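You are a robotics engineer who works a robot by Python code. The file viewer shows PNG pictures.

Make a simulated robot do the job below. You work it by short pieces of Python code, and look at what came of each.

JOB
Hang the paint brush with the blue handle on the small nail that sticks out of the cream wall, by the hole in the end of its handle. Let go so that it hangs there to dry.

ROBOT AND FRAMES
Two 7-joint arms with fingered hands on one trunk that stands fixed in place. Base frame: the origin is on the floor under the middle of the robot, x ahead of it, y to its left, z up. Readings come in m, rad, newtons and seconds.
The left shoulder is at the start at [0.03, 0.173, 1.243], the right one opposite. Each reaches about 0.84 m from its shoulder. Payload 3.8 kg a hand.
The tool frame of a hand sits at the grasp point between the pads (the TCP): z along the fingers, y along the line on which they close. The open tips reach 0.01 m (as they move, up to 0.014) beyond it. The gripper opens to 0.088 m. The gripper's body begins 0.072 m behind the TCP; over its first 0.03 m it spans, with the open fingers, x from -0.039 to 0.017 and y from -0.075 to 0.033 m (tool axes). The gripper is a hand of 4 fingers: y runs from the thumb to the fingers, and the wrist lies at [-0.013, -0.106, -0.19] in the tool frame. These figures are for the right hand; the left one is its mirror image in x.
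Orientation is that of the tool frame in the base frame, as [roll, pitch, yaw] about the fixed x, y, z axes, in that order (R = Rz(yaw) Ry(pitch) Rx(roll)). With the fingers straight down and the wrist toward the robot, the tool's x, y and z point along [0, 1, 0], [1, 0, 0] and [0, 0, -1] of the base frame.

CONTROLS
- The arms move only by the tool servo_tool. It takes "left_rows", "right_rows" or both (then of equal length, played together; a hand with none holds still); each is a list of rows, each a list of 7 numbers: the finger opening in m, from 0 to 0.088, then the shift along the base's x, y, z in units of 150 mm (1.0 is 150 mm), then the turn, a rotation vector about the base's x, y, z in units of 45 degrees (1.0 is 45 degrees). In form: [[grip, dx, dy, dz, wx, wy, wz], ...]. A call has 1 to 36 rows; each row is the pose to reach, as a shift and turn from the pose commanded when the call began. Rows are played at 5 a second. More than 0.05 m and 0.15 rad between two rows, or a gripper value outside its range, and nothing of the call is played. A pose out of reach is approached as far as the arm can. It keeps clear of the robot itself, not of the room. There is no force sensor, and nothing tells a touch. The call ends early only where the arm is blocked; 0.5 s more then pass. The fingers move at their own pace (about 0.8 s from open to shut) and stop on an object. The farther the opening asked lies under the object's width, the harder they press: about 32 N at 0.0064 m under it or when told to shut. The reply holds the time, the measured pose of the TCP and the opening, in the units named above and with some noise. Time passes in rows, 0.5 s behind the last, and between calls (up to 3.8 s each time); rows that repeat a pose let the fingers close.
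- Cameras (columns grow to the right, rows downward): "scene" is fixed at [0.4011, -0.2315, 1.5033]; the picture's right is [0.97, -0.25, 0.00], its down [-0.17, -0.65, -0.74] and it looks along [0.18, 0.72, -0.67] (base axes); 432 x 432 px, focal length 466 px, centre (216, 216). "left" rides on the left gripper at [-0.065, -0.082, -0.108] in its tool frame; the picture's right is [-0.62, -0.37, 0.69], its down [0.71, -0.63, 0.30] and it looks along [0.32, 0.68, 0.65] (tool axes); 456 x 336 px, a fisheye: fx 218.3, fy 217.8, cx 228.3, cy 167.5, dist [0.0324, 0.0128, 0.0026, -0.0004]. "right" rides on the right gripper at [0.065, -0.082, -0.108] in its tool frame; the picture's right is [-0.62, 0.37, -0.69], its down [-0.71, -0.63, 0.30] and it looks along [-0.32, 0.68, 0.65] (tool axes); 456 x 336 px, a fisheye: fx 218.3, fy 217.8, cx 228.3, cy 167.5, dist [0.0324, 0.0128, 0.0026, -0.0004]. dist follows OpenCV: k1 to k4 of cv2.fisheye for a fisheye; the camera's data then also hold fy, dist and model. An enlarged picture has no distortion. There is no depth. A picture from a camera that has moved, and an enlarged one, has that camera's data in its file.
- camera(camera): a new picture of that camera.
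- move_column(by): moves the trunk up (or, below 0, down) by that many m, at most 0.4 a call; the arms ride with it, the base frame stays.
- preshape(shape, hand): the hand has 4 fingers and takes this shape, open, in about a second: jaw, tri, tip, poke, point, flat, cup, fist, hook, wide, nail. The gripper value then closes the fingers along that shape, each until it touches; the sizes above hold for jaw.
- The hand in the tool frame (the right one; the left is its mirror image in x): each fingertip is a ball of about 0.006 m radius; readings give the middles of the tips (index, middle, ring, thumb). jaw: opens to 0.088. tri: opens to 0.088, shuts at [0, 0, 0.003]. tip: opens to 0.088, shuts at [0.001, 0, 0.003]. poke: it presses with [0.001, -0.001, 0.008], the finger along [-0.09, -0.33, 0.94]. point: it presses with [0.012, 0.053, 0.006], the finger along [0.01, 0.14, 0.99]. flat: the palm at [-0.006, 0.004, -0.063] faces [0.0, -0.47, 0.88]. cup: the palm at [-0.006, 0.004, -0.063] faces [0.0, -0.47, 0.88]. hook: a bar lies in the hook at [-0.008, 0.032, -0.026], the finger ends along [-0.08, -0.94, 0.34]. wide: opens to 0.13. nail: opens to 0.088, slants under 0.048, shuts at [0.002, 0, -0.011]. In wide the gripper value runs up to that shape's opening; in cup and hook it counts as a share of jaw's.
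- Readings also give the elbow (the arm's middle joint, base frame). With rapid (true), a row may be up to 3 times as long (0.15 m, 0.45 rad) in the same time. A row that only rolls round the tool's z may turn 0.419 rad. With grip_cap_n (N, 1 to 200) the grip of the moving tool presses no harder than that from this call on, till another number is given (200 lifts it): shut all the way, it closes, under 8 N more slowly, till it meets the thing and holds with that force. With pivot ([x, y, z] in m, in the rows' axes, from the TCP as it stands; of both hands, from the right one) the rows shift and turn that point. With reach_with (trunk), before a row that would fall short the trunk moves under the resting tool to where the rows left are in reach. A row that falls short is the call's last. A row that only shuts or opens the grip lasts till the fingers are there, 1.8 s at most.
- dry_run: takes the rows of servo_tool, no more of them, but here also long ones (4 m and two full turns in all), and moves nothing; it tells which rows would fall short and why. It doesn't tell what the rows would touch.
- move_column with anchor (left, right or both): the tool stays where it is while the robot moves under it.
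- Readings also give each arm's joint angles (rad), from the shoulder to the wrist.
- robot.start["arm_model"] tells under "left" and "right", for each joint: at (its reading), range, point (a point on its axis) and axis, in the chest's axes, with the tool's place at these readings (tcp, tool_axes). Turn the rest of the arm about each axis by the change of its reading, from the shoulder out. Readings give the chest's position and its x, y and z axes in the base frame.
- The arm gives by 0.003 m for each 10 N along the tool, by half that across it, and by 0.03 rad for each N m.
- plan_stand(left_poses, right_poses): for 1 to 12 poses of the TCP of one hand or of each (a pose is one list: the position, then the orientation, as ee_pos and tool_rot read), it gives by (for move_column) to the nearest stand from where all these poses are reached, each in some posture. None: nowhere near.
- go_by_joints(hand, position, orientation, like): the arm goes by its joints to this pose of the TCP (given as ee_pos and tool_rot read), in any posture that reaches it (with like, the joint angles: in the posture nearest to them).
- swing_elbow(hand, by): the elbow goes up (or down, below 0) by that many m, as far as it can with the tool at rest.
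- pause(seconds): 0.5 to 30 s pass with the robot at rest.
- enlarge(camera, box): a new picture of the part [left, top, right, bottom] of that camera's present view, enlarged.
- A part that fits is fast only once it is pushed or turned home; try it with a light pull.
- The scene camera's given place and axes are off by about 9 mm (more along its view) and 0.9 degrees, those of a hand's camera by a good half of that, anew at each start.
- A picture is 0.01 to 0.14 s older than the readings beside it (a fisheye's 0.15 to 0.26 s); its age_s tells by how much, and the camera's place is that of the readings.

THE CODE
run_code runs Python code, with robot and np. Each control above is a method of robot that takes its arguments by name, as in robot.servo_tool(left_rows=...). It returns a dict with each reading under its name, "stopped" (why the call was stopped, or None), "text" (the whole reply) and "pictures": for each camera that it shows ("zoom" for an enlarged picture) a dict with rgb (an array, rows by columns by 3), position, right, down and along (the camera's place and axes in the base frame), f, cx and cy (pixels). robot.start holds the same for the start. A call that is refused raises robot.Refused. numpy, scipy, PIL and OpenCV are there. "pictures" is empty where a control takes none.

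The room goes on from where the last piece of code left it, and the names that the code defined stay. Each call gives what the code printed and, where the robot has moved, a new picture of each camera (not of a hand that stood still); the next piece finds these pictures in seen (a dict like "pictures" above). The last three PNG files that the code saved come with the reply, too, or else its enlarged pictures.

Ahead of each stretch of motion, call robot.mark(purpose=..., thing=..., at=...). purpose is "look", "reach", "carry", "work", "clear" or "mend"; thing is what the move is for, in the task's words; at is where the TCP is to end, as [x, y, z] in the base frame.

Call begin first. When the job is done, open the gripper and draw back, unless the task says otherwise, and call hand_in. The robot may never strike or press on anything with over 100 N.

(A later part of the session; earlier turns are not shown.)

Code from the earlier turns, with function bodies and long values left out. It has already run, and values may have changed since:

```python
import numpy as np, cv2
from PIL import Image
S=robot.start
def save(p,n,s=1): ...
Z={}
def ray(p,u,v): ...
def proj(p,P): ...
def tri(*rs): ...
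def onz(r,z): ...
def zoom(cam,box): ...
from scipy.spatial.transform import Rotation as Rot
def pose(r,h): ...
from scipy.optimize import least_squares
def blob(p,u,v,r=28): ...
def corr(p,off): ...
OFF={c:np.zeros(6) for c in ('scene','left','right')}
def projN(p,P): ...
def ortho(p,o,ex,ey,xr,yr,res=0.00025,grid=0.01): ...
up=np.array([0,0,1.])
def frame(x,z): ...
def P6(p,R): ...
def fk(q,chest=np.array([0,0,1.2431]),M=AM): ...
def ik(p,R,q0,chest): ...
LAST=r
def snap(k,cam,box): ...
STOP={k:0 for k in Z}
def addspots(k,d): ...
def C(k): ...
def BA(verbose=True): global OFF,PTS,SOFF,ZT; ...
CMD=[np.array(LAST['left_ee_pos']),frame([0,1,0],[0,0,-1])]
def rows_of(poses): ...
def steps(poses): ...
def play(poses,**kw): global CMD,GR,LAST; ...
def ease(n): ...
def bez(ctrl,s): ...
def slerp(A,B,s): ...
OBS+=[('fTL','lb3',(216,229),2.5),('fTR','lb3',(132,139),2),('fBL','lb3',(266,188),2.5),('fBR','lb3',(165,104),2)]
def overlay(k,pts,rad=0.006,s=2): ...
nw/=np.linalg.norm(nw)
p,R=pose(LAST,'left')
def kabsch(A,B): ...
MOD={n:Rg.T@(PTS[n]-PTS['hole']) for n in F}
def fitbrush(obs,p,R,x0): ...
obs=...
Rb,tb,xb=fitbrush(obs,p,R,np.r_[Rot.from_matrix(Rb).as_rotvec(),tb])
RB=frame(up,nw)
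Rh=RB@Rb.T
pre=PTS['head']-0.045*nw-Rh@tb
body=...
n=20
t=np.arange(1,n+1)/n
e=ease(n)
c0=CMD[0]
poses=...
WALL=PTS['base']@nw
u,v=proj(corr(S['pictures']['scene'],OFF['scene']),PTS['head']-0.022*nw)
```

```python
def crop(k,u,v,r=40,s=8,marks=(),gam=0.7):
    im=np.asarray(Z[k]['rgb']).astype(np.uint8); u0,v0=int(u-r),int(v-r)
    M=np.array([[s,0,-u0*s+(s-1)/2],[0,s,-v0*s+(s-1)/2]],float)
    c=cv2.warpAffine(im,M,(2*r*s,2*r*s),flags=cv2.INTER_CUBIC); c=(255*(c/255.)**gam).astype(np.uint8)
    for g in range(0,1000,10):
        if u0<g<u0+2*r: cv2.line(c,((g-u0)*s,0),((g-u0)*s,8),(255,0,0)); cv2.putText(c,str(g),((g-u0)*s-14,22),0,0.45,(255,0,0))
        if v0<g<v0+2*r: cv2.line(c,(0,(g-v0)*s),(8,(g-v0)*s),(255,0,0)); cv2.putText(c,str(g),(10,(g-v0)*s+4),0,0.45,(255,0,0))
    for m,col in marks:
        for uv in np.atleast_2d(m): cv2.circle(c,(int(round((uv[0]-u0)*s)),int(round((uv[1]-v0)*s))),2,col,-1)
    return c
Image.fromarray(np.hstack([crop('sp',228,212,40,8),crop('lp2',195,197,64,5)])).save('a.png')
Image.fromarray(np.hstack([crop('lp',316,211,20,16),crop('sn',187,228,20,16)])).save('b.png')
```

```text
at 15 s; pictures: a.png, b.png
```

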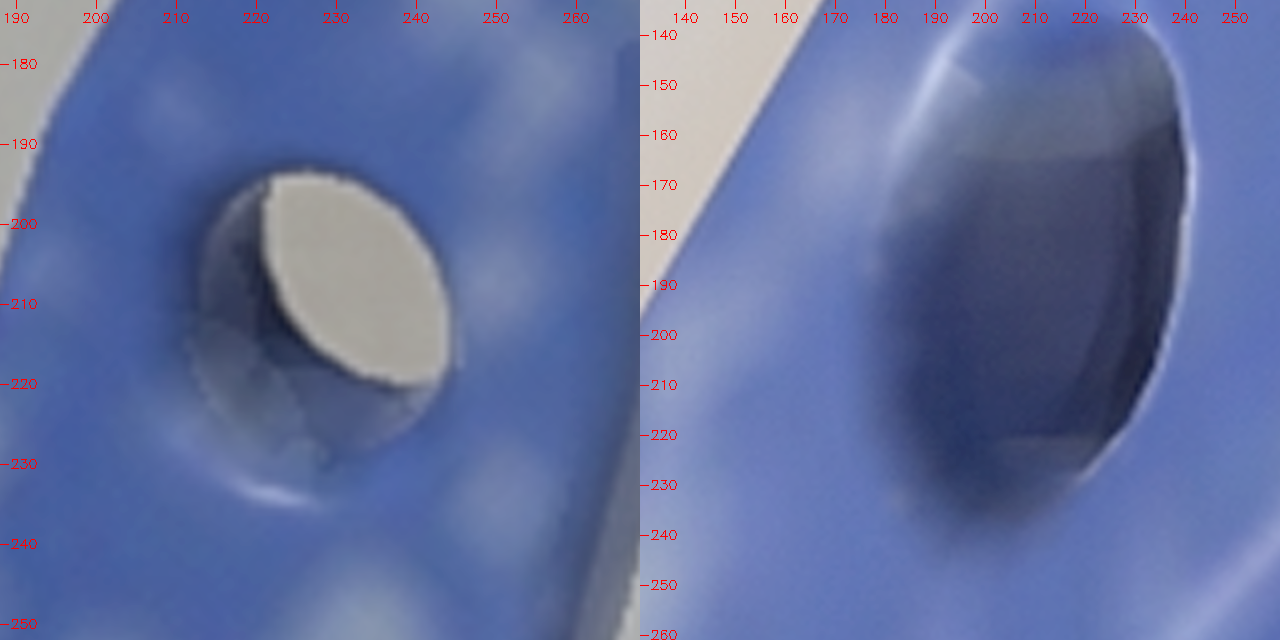

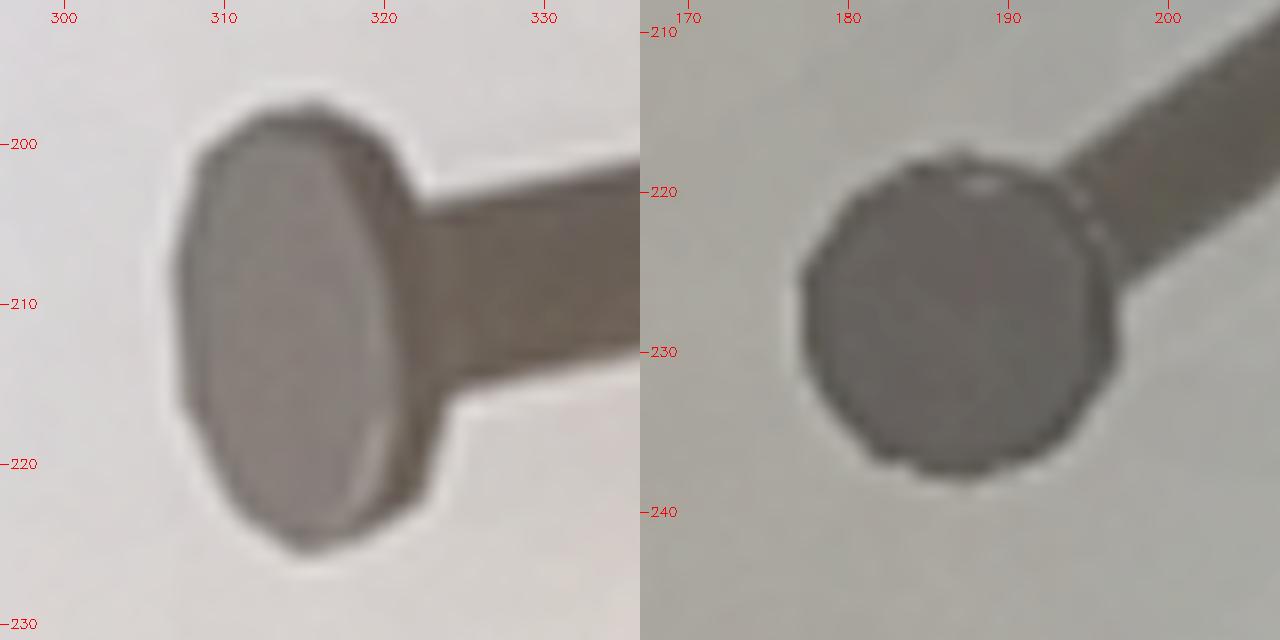

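```python
OBS+=[('head','lp',(315.3,211.5),1),('base','lp',(433,187),1.5),('h5','sp',(228,211.3),1),('h5','lp2',(210,186),3)]
BA()
p,R=pose(LAST,'left')
Hd=tri(ray(C('sn'),186.9,227.7),ray(C('lp'),315.3,211.5)); Bs=tri(ray(C('sn'),234,195.5),ray(C('lp'),433,187)); H5=tri(ray(C('sp'),228,211.3),ray(C('lp2'),210,186))
print(Hd,Bs,H5)
nd=PTS['head']-PTS['base']; nw=-nd*[1,1,0]; nw/=np.linalg.norm(nw); sw=np.cross(nw,up); W=np.array([nw,sw,up])
print('nw',nw,'nail',W@nd,'head-hole (in, right, up)',W@(Hd[0]-H5[0]))
obs=[('hole','lp2',(210,186),3),('hole','sp',(228,211.3),1),('fTL','lp3',(246,338),4),('fTR','lp3',(39,143),4),('fBL','lp3',(368,222),4),('fBR','lp3',(110,47),4),('fTR','sp2',(300,256),6),('fBR','sp2',(279,321),6)]
Rb,tb,xb=fitbrush(obs,p,R,xb)
print(tb,R.T@(H5[0]-p),np.degrees(Rot.from_matrix(Rb).as_euler('xyz')))
print('brush axes in wall frame (columns x,y,z)\n',W@R@Rb)
```

```text
fTL lh [-2.2675 -3.1669]
fix lt (340, 373) [-12.436  -0.182]
cost 27.303379676982107 293 ZT 0.7200253511172064 0.0010359958720308055
scene [-0.0093  0.0058 -0.0016 -0.0013  0.0038 -0.0095] [0.002  0.0018 0.0014 0.0022 0.0027 0.002 ]
left [-0.0028  0.0004 -0.0007 -0.004  -0.0082  0.0063] [0.0005 0.0007 0.0009 0.0025 0.0019 0.0021]
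right [ 0.0018 -0.0019 -0.006  -0.0024 -0.0024  0.0009] [0.0008 0.0009 0.0012 0.0026 0.0024 0.0024]
('left', 0) [-0.0006 -0.0002  0.0002  0.0003 -0.0001 -0.0005]
('left', 1) [-0.0001  0.0002 -0.0001 -0.0005 -0.0007  0.0008]
('left', 2) [ 0.0002  0.0002 -0.0003 -0.0001  0.0003  0.0001]
('left', 5) [ 0.0004 -0.0002  0.0001  0.0002  0.0003 -0.0001]
('right', 0) [-0.0003 -0.0003 -0.0001  0.0001 -0.0009 -0.0001]
('right', 1) [ 0.0004  0.0002  0.     -0.0002  0.0008  0.0001]
base [0.7564 0.4747 1.023 ] [0.001  0.0007 0.0007]
fBL [0.5436 0.1747 0.7301] [0.0008 0.0006 0.0016]
fBR [0.6029 0.1352 0.7321] [0.001  0.0006 0.0014]
fTL [0.5591 0.198  0.7288] [0.0009 0.0006 0.0016]
fTR [0.6185 0.1587 0.7311] [0.001  0.0006 0.0014]
h5 [0.7076 0.4114 1.0334] [0.0008 0.0007 0.0008]
head [0.7273 0.4456 1.0329] [0.0009 0.0006 0.0007]
hole [0.6534 0.2776 0.7316] [0.0014 0.0007 0.0019]
(array([0.7273, 0.4455, 1.033 ]), [0.0, 0.0]) (array([0.7564, 0.4746, 1.0229]), [0.0, 0.0]) (array([0.7076, 0.4115, 1.0334]), [0.0, 0.0])
nw [ 0.7074  0.7069 -0.    ] nail [-0.0412  0.      0.01  ] head-hole (in, right, up) [ 0.038  -0.0102 -0.0004]
[ 1.1 -0.5 -0.6  0.7 -0.3  0.9 -0.5  0.2 -1.7  0.6 -0.4  0.9 -0.  -0.1 -0.2 -0.1]
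[ 0.0779 -0.0072 -0.0011] [ 0.0784 -0.0071 -0.0013] [-2.9559  1.7939 -4.3219]
brush axes in wall frame (columns x,y,z)
 [[ 0.0384 -0.0716  0.9967]
 [ 0.0955  0.9931  0.0676]
 [ 0.9947 -0.0926 -0.045 ]]
at 15 s; pictures: none, as the robot has not moved
```

```python
HEAD=Hd[0].copy(); BASE=Bs[0].copy()
tb=R.T@(H5[0]-p)
RB=frame(up,nw)
dR=RB@(R@Rb).T
Rn=dR@CMD[1]
target=HEAD-0.014*nw
pn=CMD[0]+(target-H5[0])-(dR@R@tb-R@tb)
print(W@(pn-CMD[0]))
robot.mark(purpose='carry',thing='paint brush with the blue handle',at=[float(v) for v in pn+0.033*nw])
poses=[(0.0,CMD[0]+(pn-CMD[0])*s,slerp(CMD[1],Rn,s)) for s in ease(7)]
r=play(poses)
snap('sq','scene',[270,95,342,167]); snap('lq','left',[165,243,225,303]); STOP['sq']=STOP['lq']=6
def circ(c,n,rad):
    a=np.cross(n,up); a/=np.linalg.norm(a); b=np.cross(n,a); th=np.linspace(0,2*np.pi,32)[:,None]
    return c+rad*(np.cos(th)*a+np.sin(th)*b)
p,R=pose(LAST,'left'); hf=p+R@tb; bn=(R@Rb)[:,2]
def show(ks,hf,bn,name='a.png'):
    ims=[]
    for k,r_,s_ in zip(ks,(40,80),(8,4)):
        c=C(k); u,v=proj(c,hf+0.002*bn)
        ims.append(crop(k,u,v,r_,s_,marks=[(projN(c,circ(hf,bn,0.00525)),(0,255,0)),(projN(c,circ(hf+0.008*bn,bn,0.00525))[::2],(255,255,0)),(projN(c,circ(HEAD,nd/np.linalg.norm(nd),0.00315))[::2],(255,0,0))]))
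        print(k,proj(c,hf),proj(c,HEAD))
    Image.fromarray(np.hstack(ims)).save(name)
show(('sq','lq'),hf,bn)
Image.fromarray(np.hstack([cv2.resize(np.asarray(Z[k]['rgb']).astype(np.uint8),(456,456)) for k in ('sq','lq')])).save('b.png')
print(W@(HEAD-hf))
```

```text
[ 0.0271 -0.0026 -0.0007]
steps (np.float64(0.006055836611224956), 0.027712982112386163)
stopped None t 17.1 pos [0.7183 0.4334 0.9546] err [ 0.0016 -0.0014  0.001 ] roterr [ 0.002  -0.0009  0.0002] grip 0.0121
tips [[-0.0037, 0.0117, 0.0031], [0.0092, 0.0118, 0.0032], [0.0229, 0.0117, 0.0003], [0.0004, -0.015, 0.0015]] q [0.237, 0.911, -0.253, 1.384, -0.272, -0.768, -1.559] chest [0.0004, 0.0004, 1.0428]
sq [172.1837 249.3248] [186.9452 227.7496]
lq [164.0498 188.1144] [248.6103 187.889 ]
[ 0.0141 -0.0012 -0.0003]
at 17 s; pictures: scene, left, a.png, b.png
```

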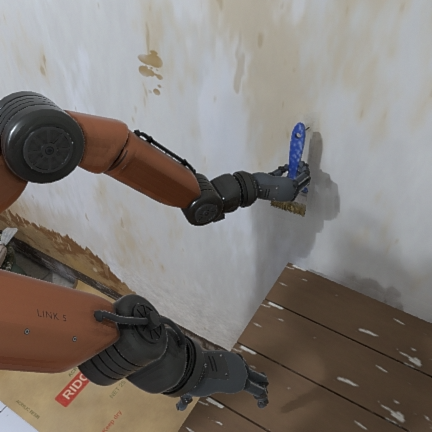

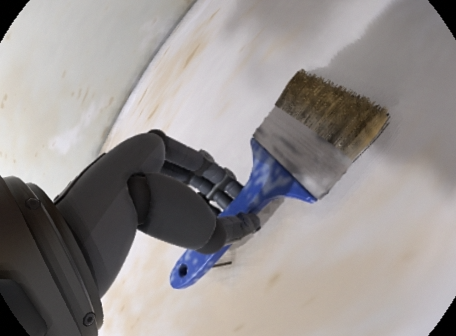

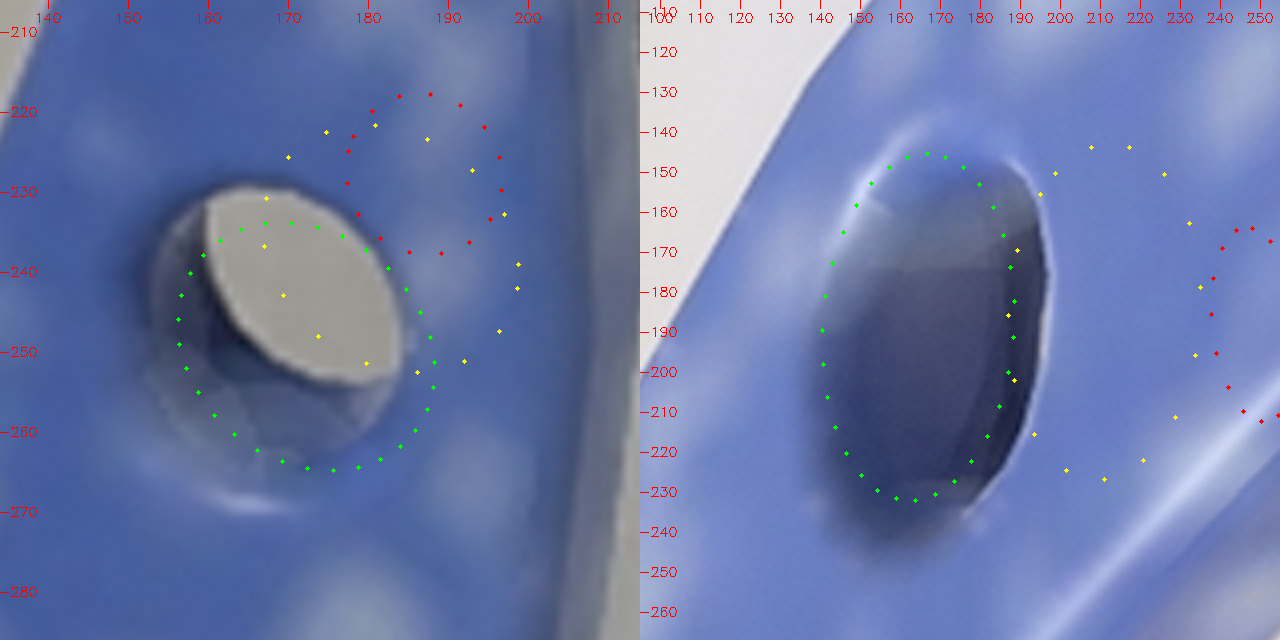

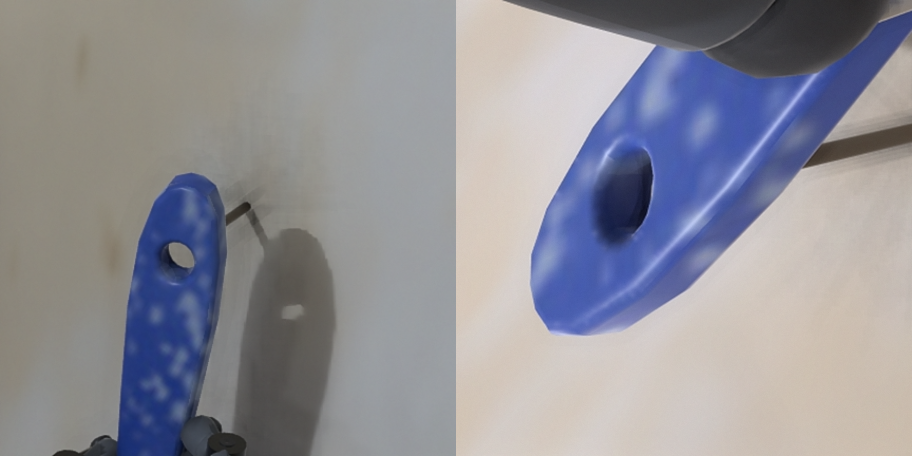

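```python
snap('lq2','left',[175,235,245,305]); STOP['lq2']=6
c=C('lq2'); u,v=proj(c,BASE); print(u,v)
Image.fromarray(crop('lq2',u-20,v,50,8,marks=[(projN(c,BASE+np.linspace(0,1,20)[:,None]*(HEAD-BASE)),(255,0,0))])).save('a.png')
H6=tri(ray(C('sq'),168.2,245.6),ray(C('lq'),167,191)); print(H6,W@(HEAD-H6[0]),R.T@(H6[0]-p))
```

```text
361.37457600977945 162.48119055335928
(array([0.7176, 0.4356, 1.0336]), [0.0006, 0.0006]) [ 0.0138 -0.0002 -0.0006] [ 0.0786 -0.0081 -0.001 ]
at 17 s; pictures: a.png
```

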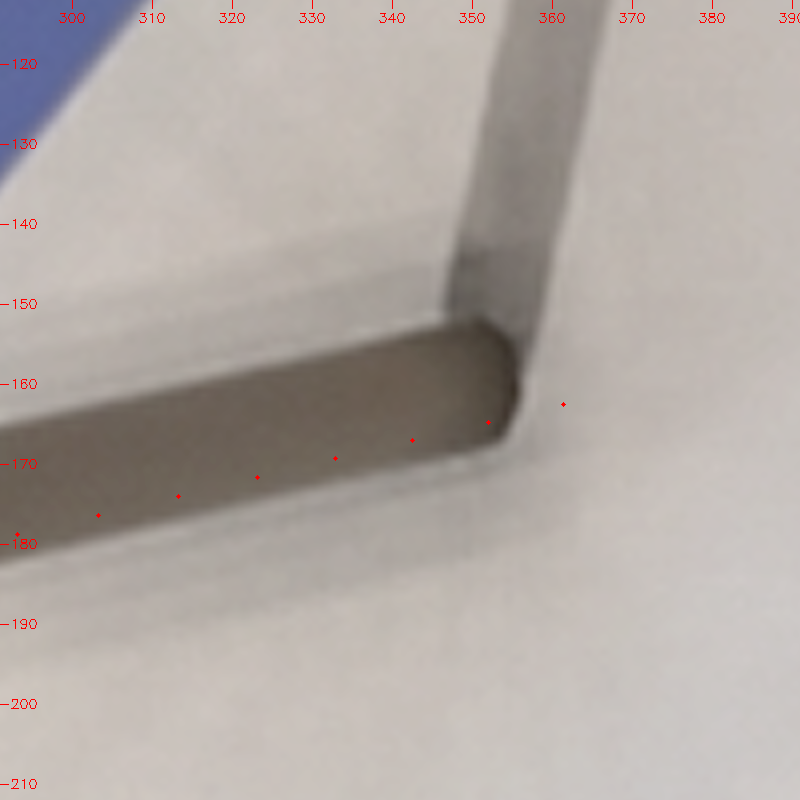

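```python
o,d=ray(C('lq2'),351,159.5); v_=BASE-o; sh=v_-d*(v_@d); print(W@sh)
o,d=ray(C('lq'),167,191)
H6=tri(ray(C('sq'),168.2,245.6),(o+sh,d)); print(H6,W@(HEAD-H6[0]))
# scene-only: mid-thickness centre of the hole against the head, for several depths
for dep in (0.008,0.009,0.010,0.011):
    o,d=ray(C('sq'),172,241.7); P_=o+d*((HEAD@nw-dep-o@nw)/(d@nw)); print(dep,W@(HEAD-P_))
```

```text
[ 0.0012 -0.0013 -0.0009]
(array([0.7181, 0.4372, 1.0328]), [0.0003, 0.0003]) [0.0123 0.0006 0.0002]
0.008 [0.008  0.0013 0.0011]
0.009 [0.009  0.001  0.0005]
0.01 [ 0.01    0.0007 -0.0002]
0.011 [ 0.011   0.0003 -0.0008]
at 17 s; pictures: none, as the robot has not moved
```

```python
robot.mark(purpose='work',thing='hole of the paint brush over the nail',at=[float(v) for v in CMD[0]+0.0315*nw-0.0085*up])
poses=[(0.0,CMD[0]+0.018*s*nw+0.0006*min(1,s*5)*sw-0.001*max(0,(s-0.6)/0.4)*up,CMD[1]) for s in ease(7)]
r=play(poses)
snap('sr','scene',[270,95,342,167]); snap('lr','left',[165,243,225,303]); STOP['sr']=STOP['lr']=7
p,R=pose(LAST,'left'); tb=np.array([0.0786,-0.0078,-0.0011]); hf=p+R@tb; bn=(R@Rb)[:,2]
show(('sr','lr'),hf,bn)
Image.fromarray(np.hstack([cv2.resize(np.asarray(Z[k]['rgb']).astype(np.uint8),(456,456)) for k in ('sr','lr')])).save('b.png')
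print(W@(HEAD-hf))
```

```text
steps (np.float64(0.0040054757380411825), 0.0)
stopped None t 19.0 pos [0.7323 0.4466 0.9528] err [ 0.0024 -0.0005  0.0002] roterr [ 0.0029 -0.0002  0.0002] grip 0.0121
tips [[-0.0037, 0.0117, 0.0031], [0.0092, 0.0118, 0.0032], [0.0229, 0.0117, 0.0003], [0.0004, -0.015, 0.0015]] q [0.264, 0.955, -0.246, 1.279, -0.309, -0.714, -1.518] chest [0.0005, 0.0004, 1.0428]
sr [196.7611 224.3129] [186.9452 227.7496]
lr [178.3117 190.9498] [143.5101 207.6172]
[-0.0053 -0.0012  0.0012]
at 19 s; pictures: scene, left, a.png, b.png
```

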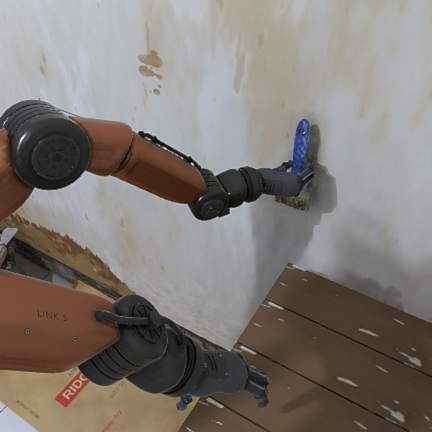

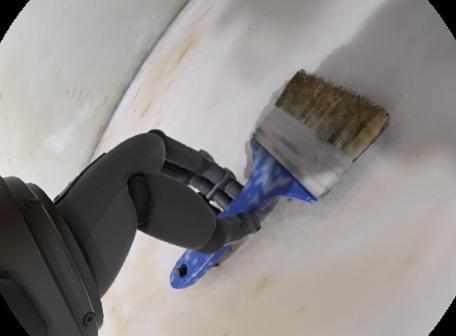

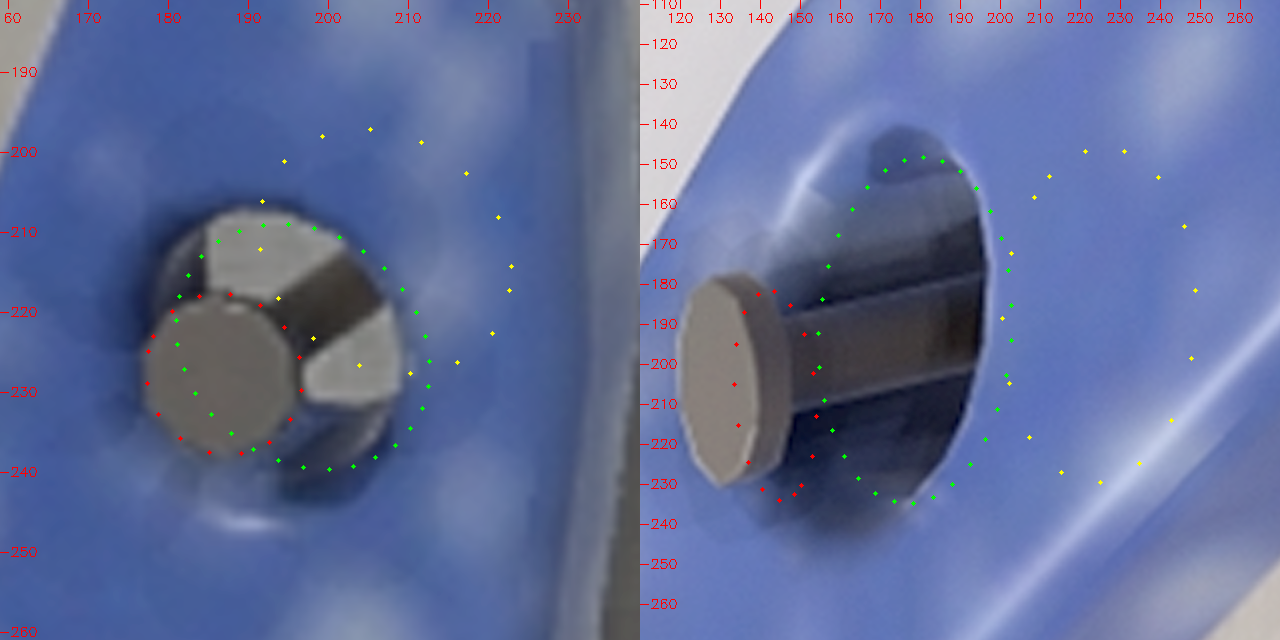

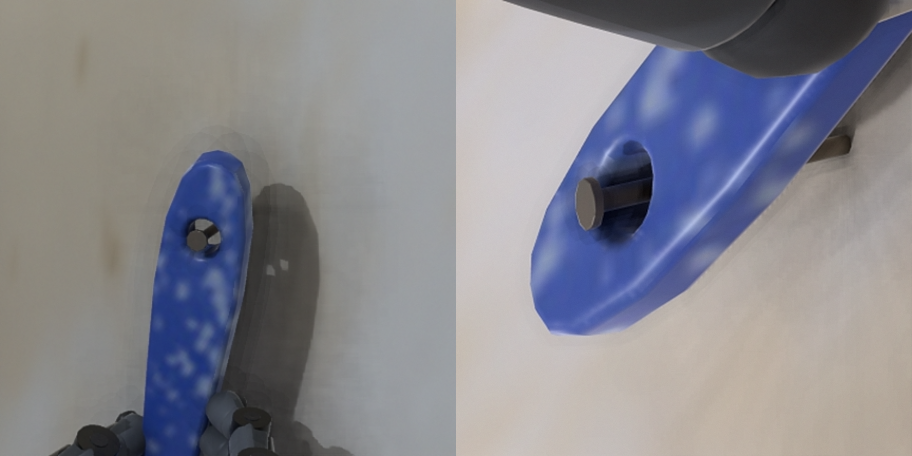

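```python
pf=CMD[0]+0.015*nw-0.0078*up
print('tips to wall',[round(float(BASE@nw-(p+0.015*nw+R@np.array(t))@nw-0.006),4) for t in LAST['left_fingertips']])
robot.mark(purpose='carry',thing='paint brush onto the nail',at=[float(v) for v in pf])
poses=[(0.0,bez([CMD[0],CMD[0]+0.013*nw-0.0035*up,pf],s),CMD[1]) for s in ease(7)]
r=play(poses)
snap('ss','scene',[270,95,342,167]); snap('ls','left',[155,243,225,313]); STOP['ss']=STOP['ls']=8
p,R=pose(LAST,'left'); hf=p+R@tb; print(W@(HEAD-hf))
```

```text
tips to wall [0.0123, 0.0118, 0.0142, 0.015]
steps (np.float64(0.004214553521216558), 0.0)
stopped None t 20.6 pos [0.7407 0.4565 0.9463] err [ 0.0002 -0.0012  0.0015] roterr [ 0.002  -0.0009  0.0002] grip 0.0121
tips [[-0.0034, 0.0113, 0.0027], [0.0092, 0.0118, 0.0032], [0.0238, 0.0124, -0.0003], [0.0004, -0.015, 0.0015]] q [0.288, 1.005, -0.241, 1.185, -0.342, -0.681, -1.484] chest [0.0003, 0.0003, 1.0428]
[-0.0183 -0.      0.0077]
at 21 s; pictures: scene, left, 068_zoom.png, 069_zoom.png
```

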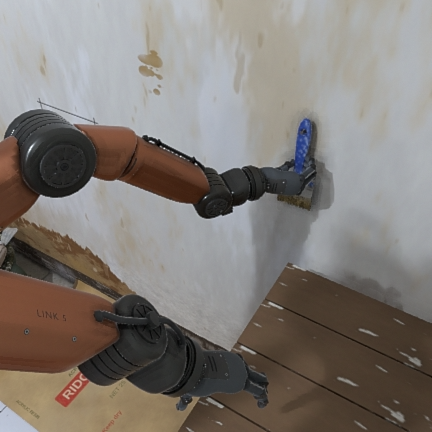

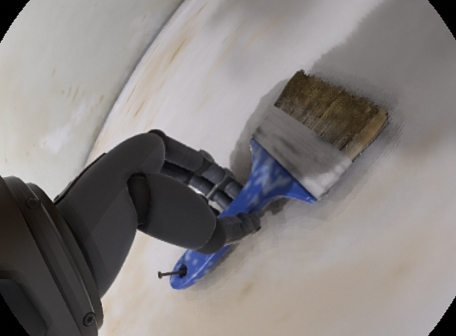

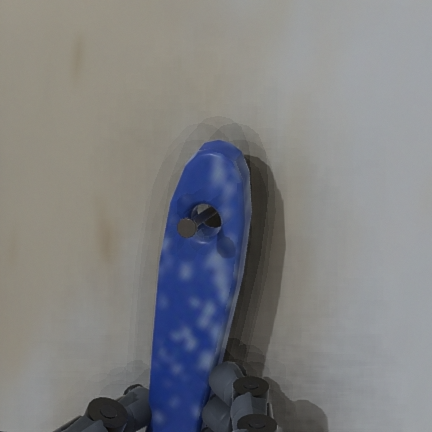

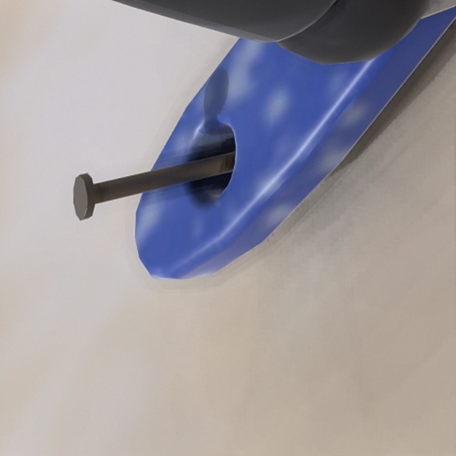

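```python
pe=CMD[0]-0.13*nw
robot.mark(purpose='clear',thing='paint brush with the blue handle',at=[float(v) for v in pe])
poses=[(g,CMD[0]-0.0005*up,CMD[1]) for g in (0.016,0.024,0.036,0.05,0.056)]
poses+=[(0.056+0.032*s,CMD[0]-0.0005*up-0.13*s*nw,CMD[1]) for s in ease(10)]
r=play(poses)
snap('st','scene',[245,105,355,215]); snap('su','scene',[270,95,342,167]); snap('lu','left',[220,130,400,310])
```

```text
steps (np.float64(0.020086104634371642), 0.0)
stopped None t 25.4 pos [0.6482 0.3645 0.9445] err [-0.0004 -0.0013  0.0002] roterr [ 0.002  -0.0009  0.0002] grip 0.0821
tips [[-0.005, 0.0469, 0.0032], [0.0095, 0.0496, 0.0046], [0.0229, 0.0516, 0.0011], [0.0002, -0.0502, 0.0015]] q [0.136, 0.785, -0.248, 1.819, -0.126, -1.04, -1.721] chest [0.0003, 0.0005, 1.0423]
at 25 s; pictures: scene, left, 072_zoom.png, 073_zoom.png, 074_zoom.png
```

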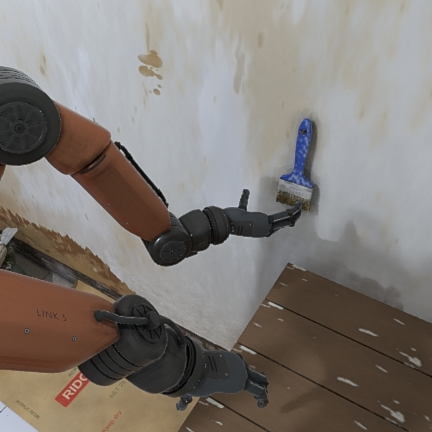

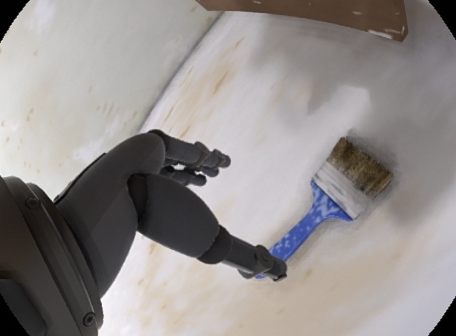

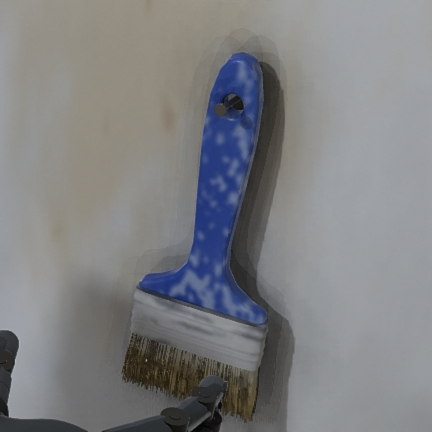

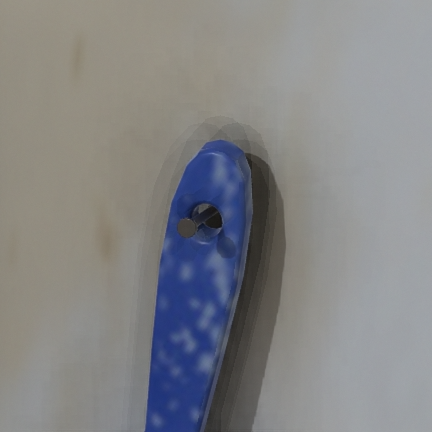

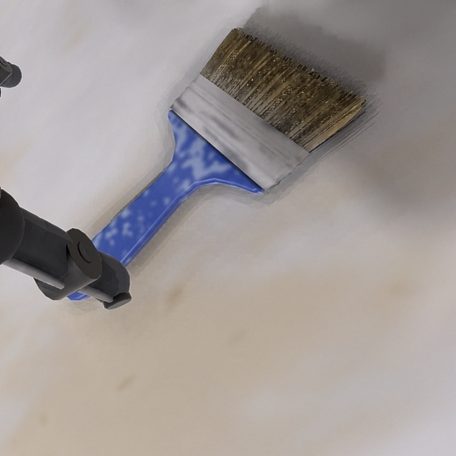

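```python
robot.pause(seconds=2)
snap('sv','scene',[245,105,355,215])
a,b=[cv2.cvtColor(np.asarray(Z[k]['rgb']).astype(np.uint8),cv2.COLOR_RGB2GRAY).astype(np.float32) for k in ('st','sv')]
print(cv2.phaseCorrelate(a[40:200,170:290],b[40:200,170:290]),cv2.phaseCorrelate(a[250:370,110:290],b[250:370,110:290]))
```

```text
((0.005005226325430101, -0.006204197630268027), 1.0042762976884843) ((0.01318014243888399, 0.0045477249876597625), 0.9912493018750791)
at 27 s; pictures: scene, 077_zoom.png
```

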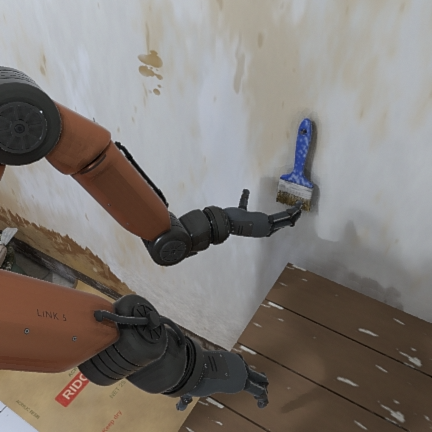

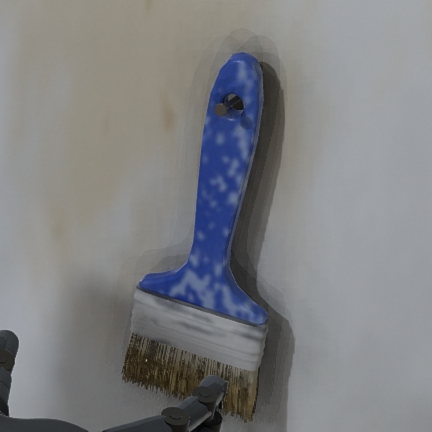

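Request:
hand_in()

```text
Handed in.
```

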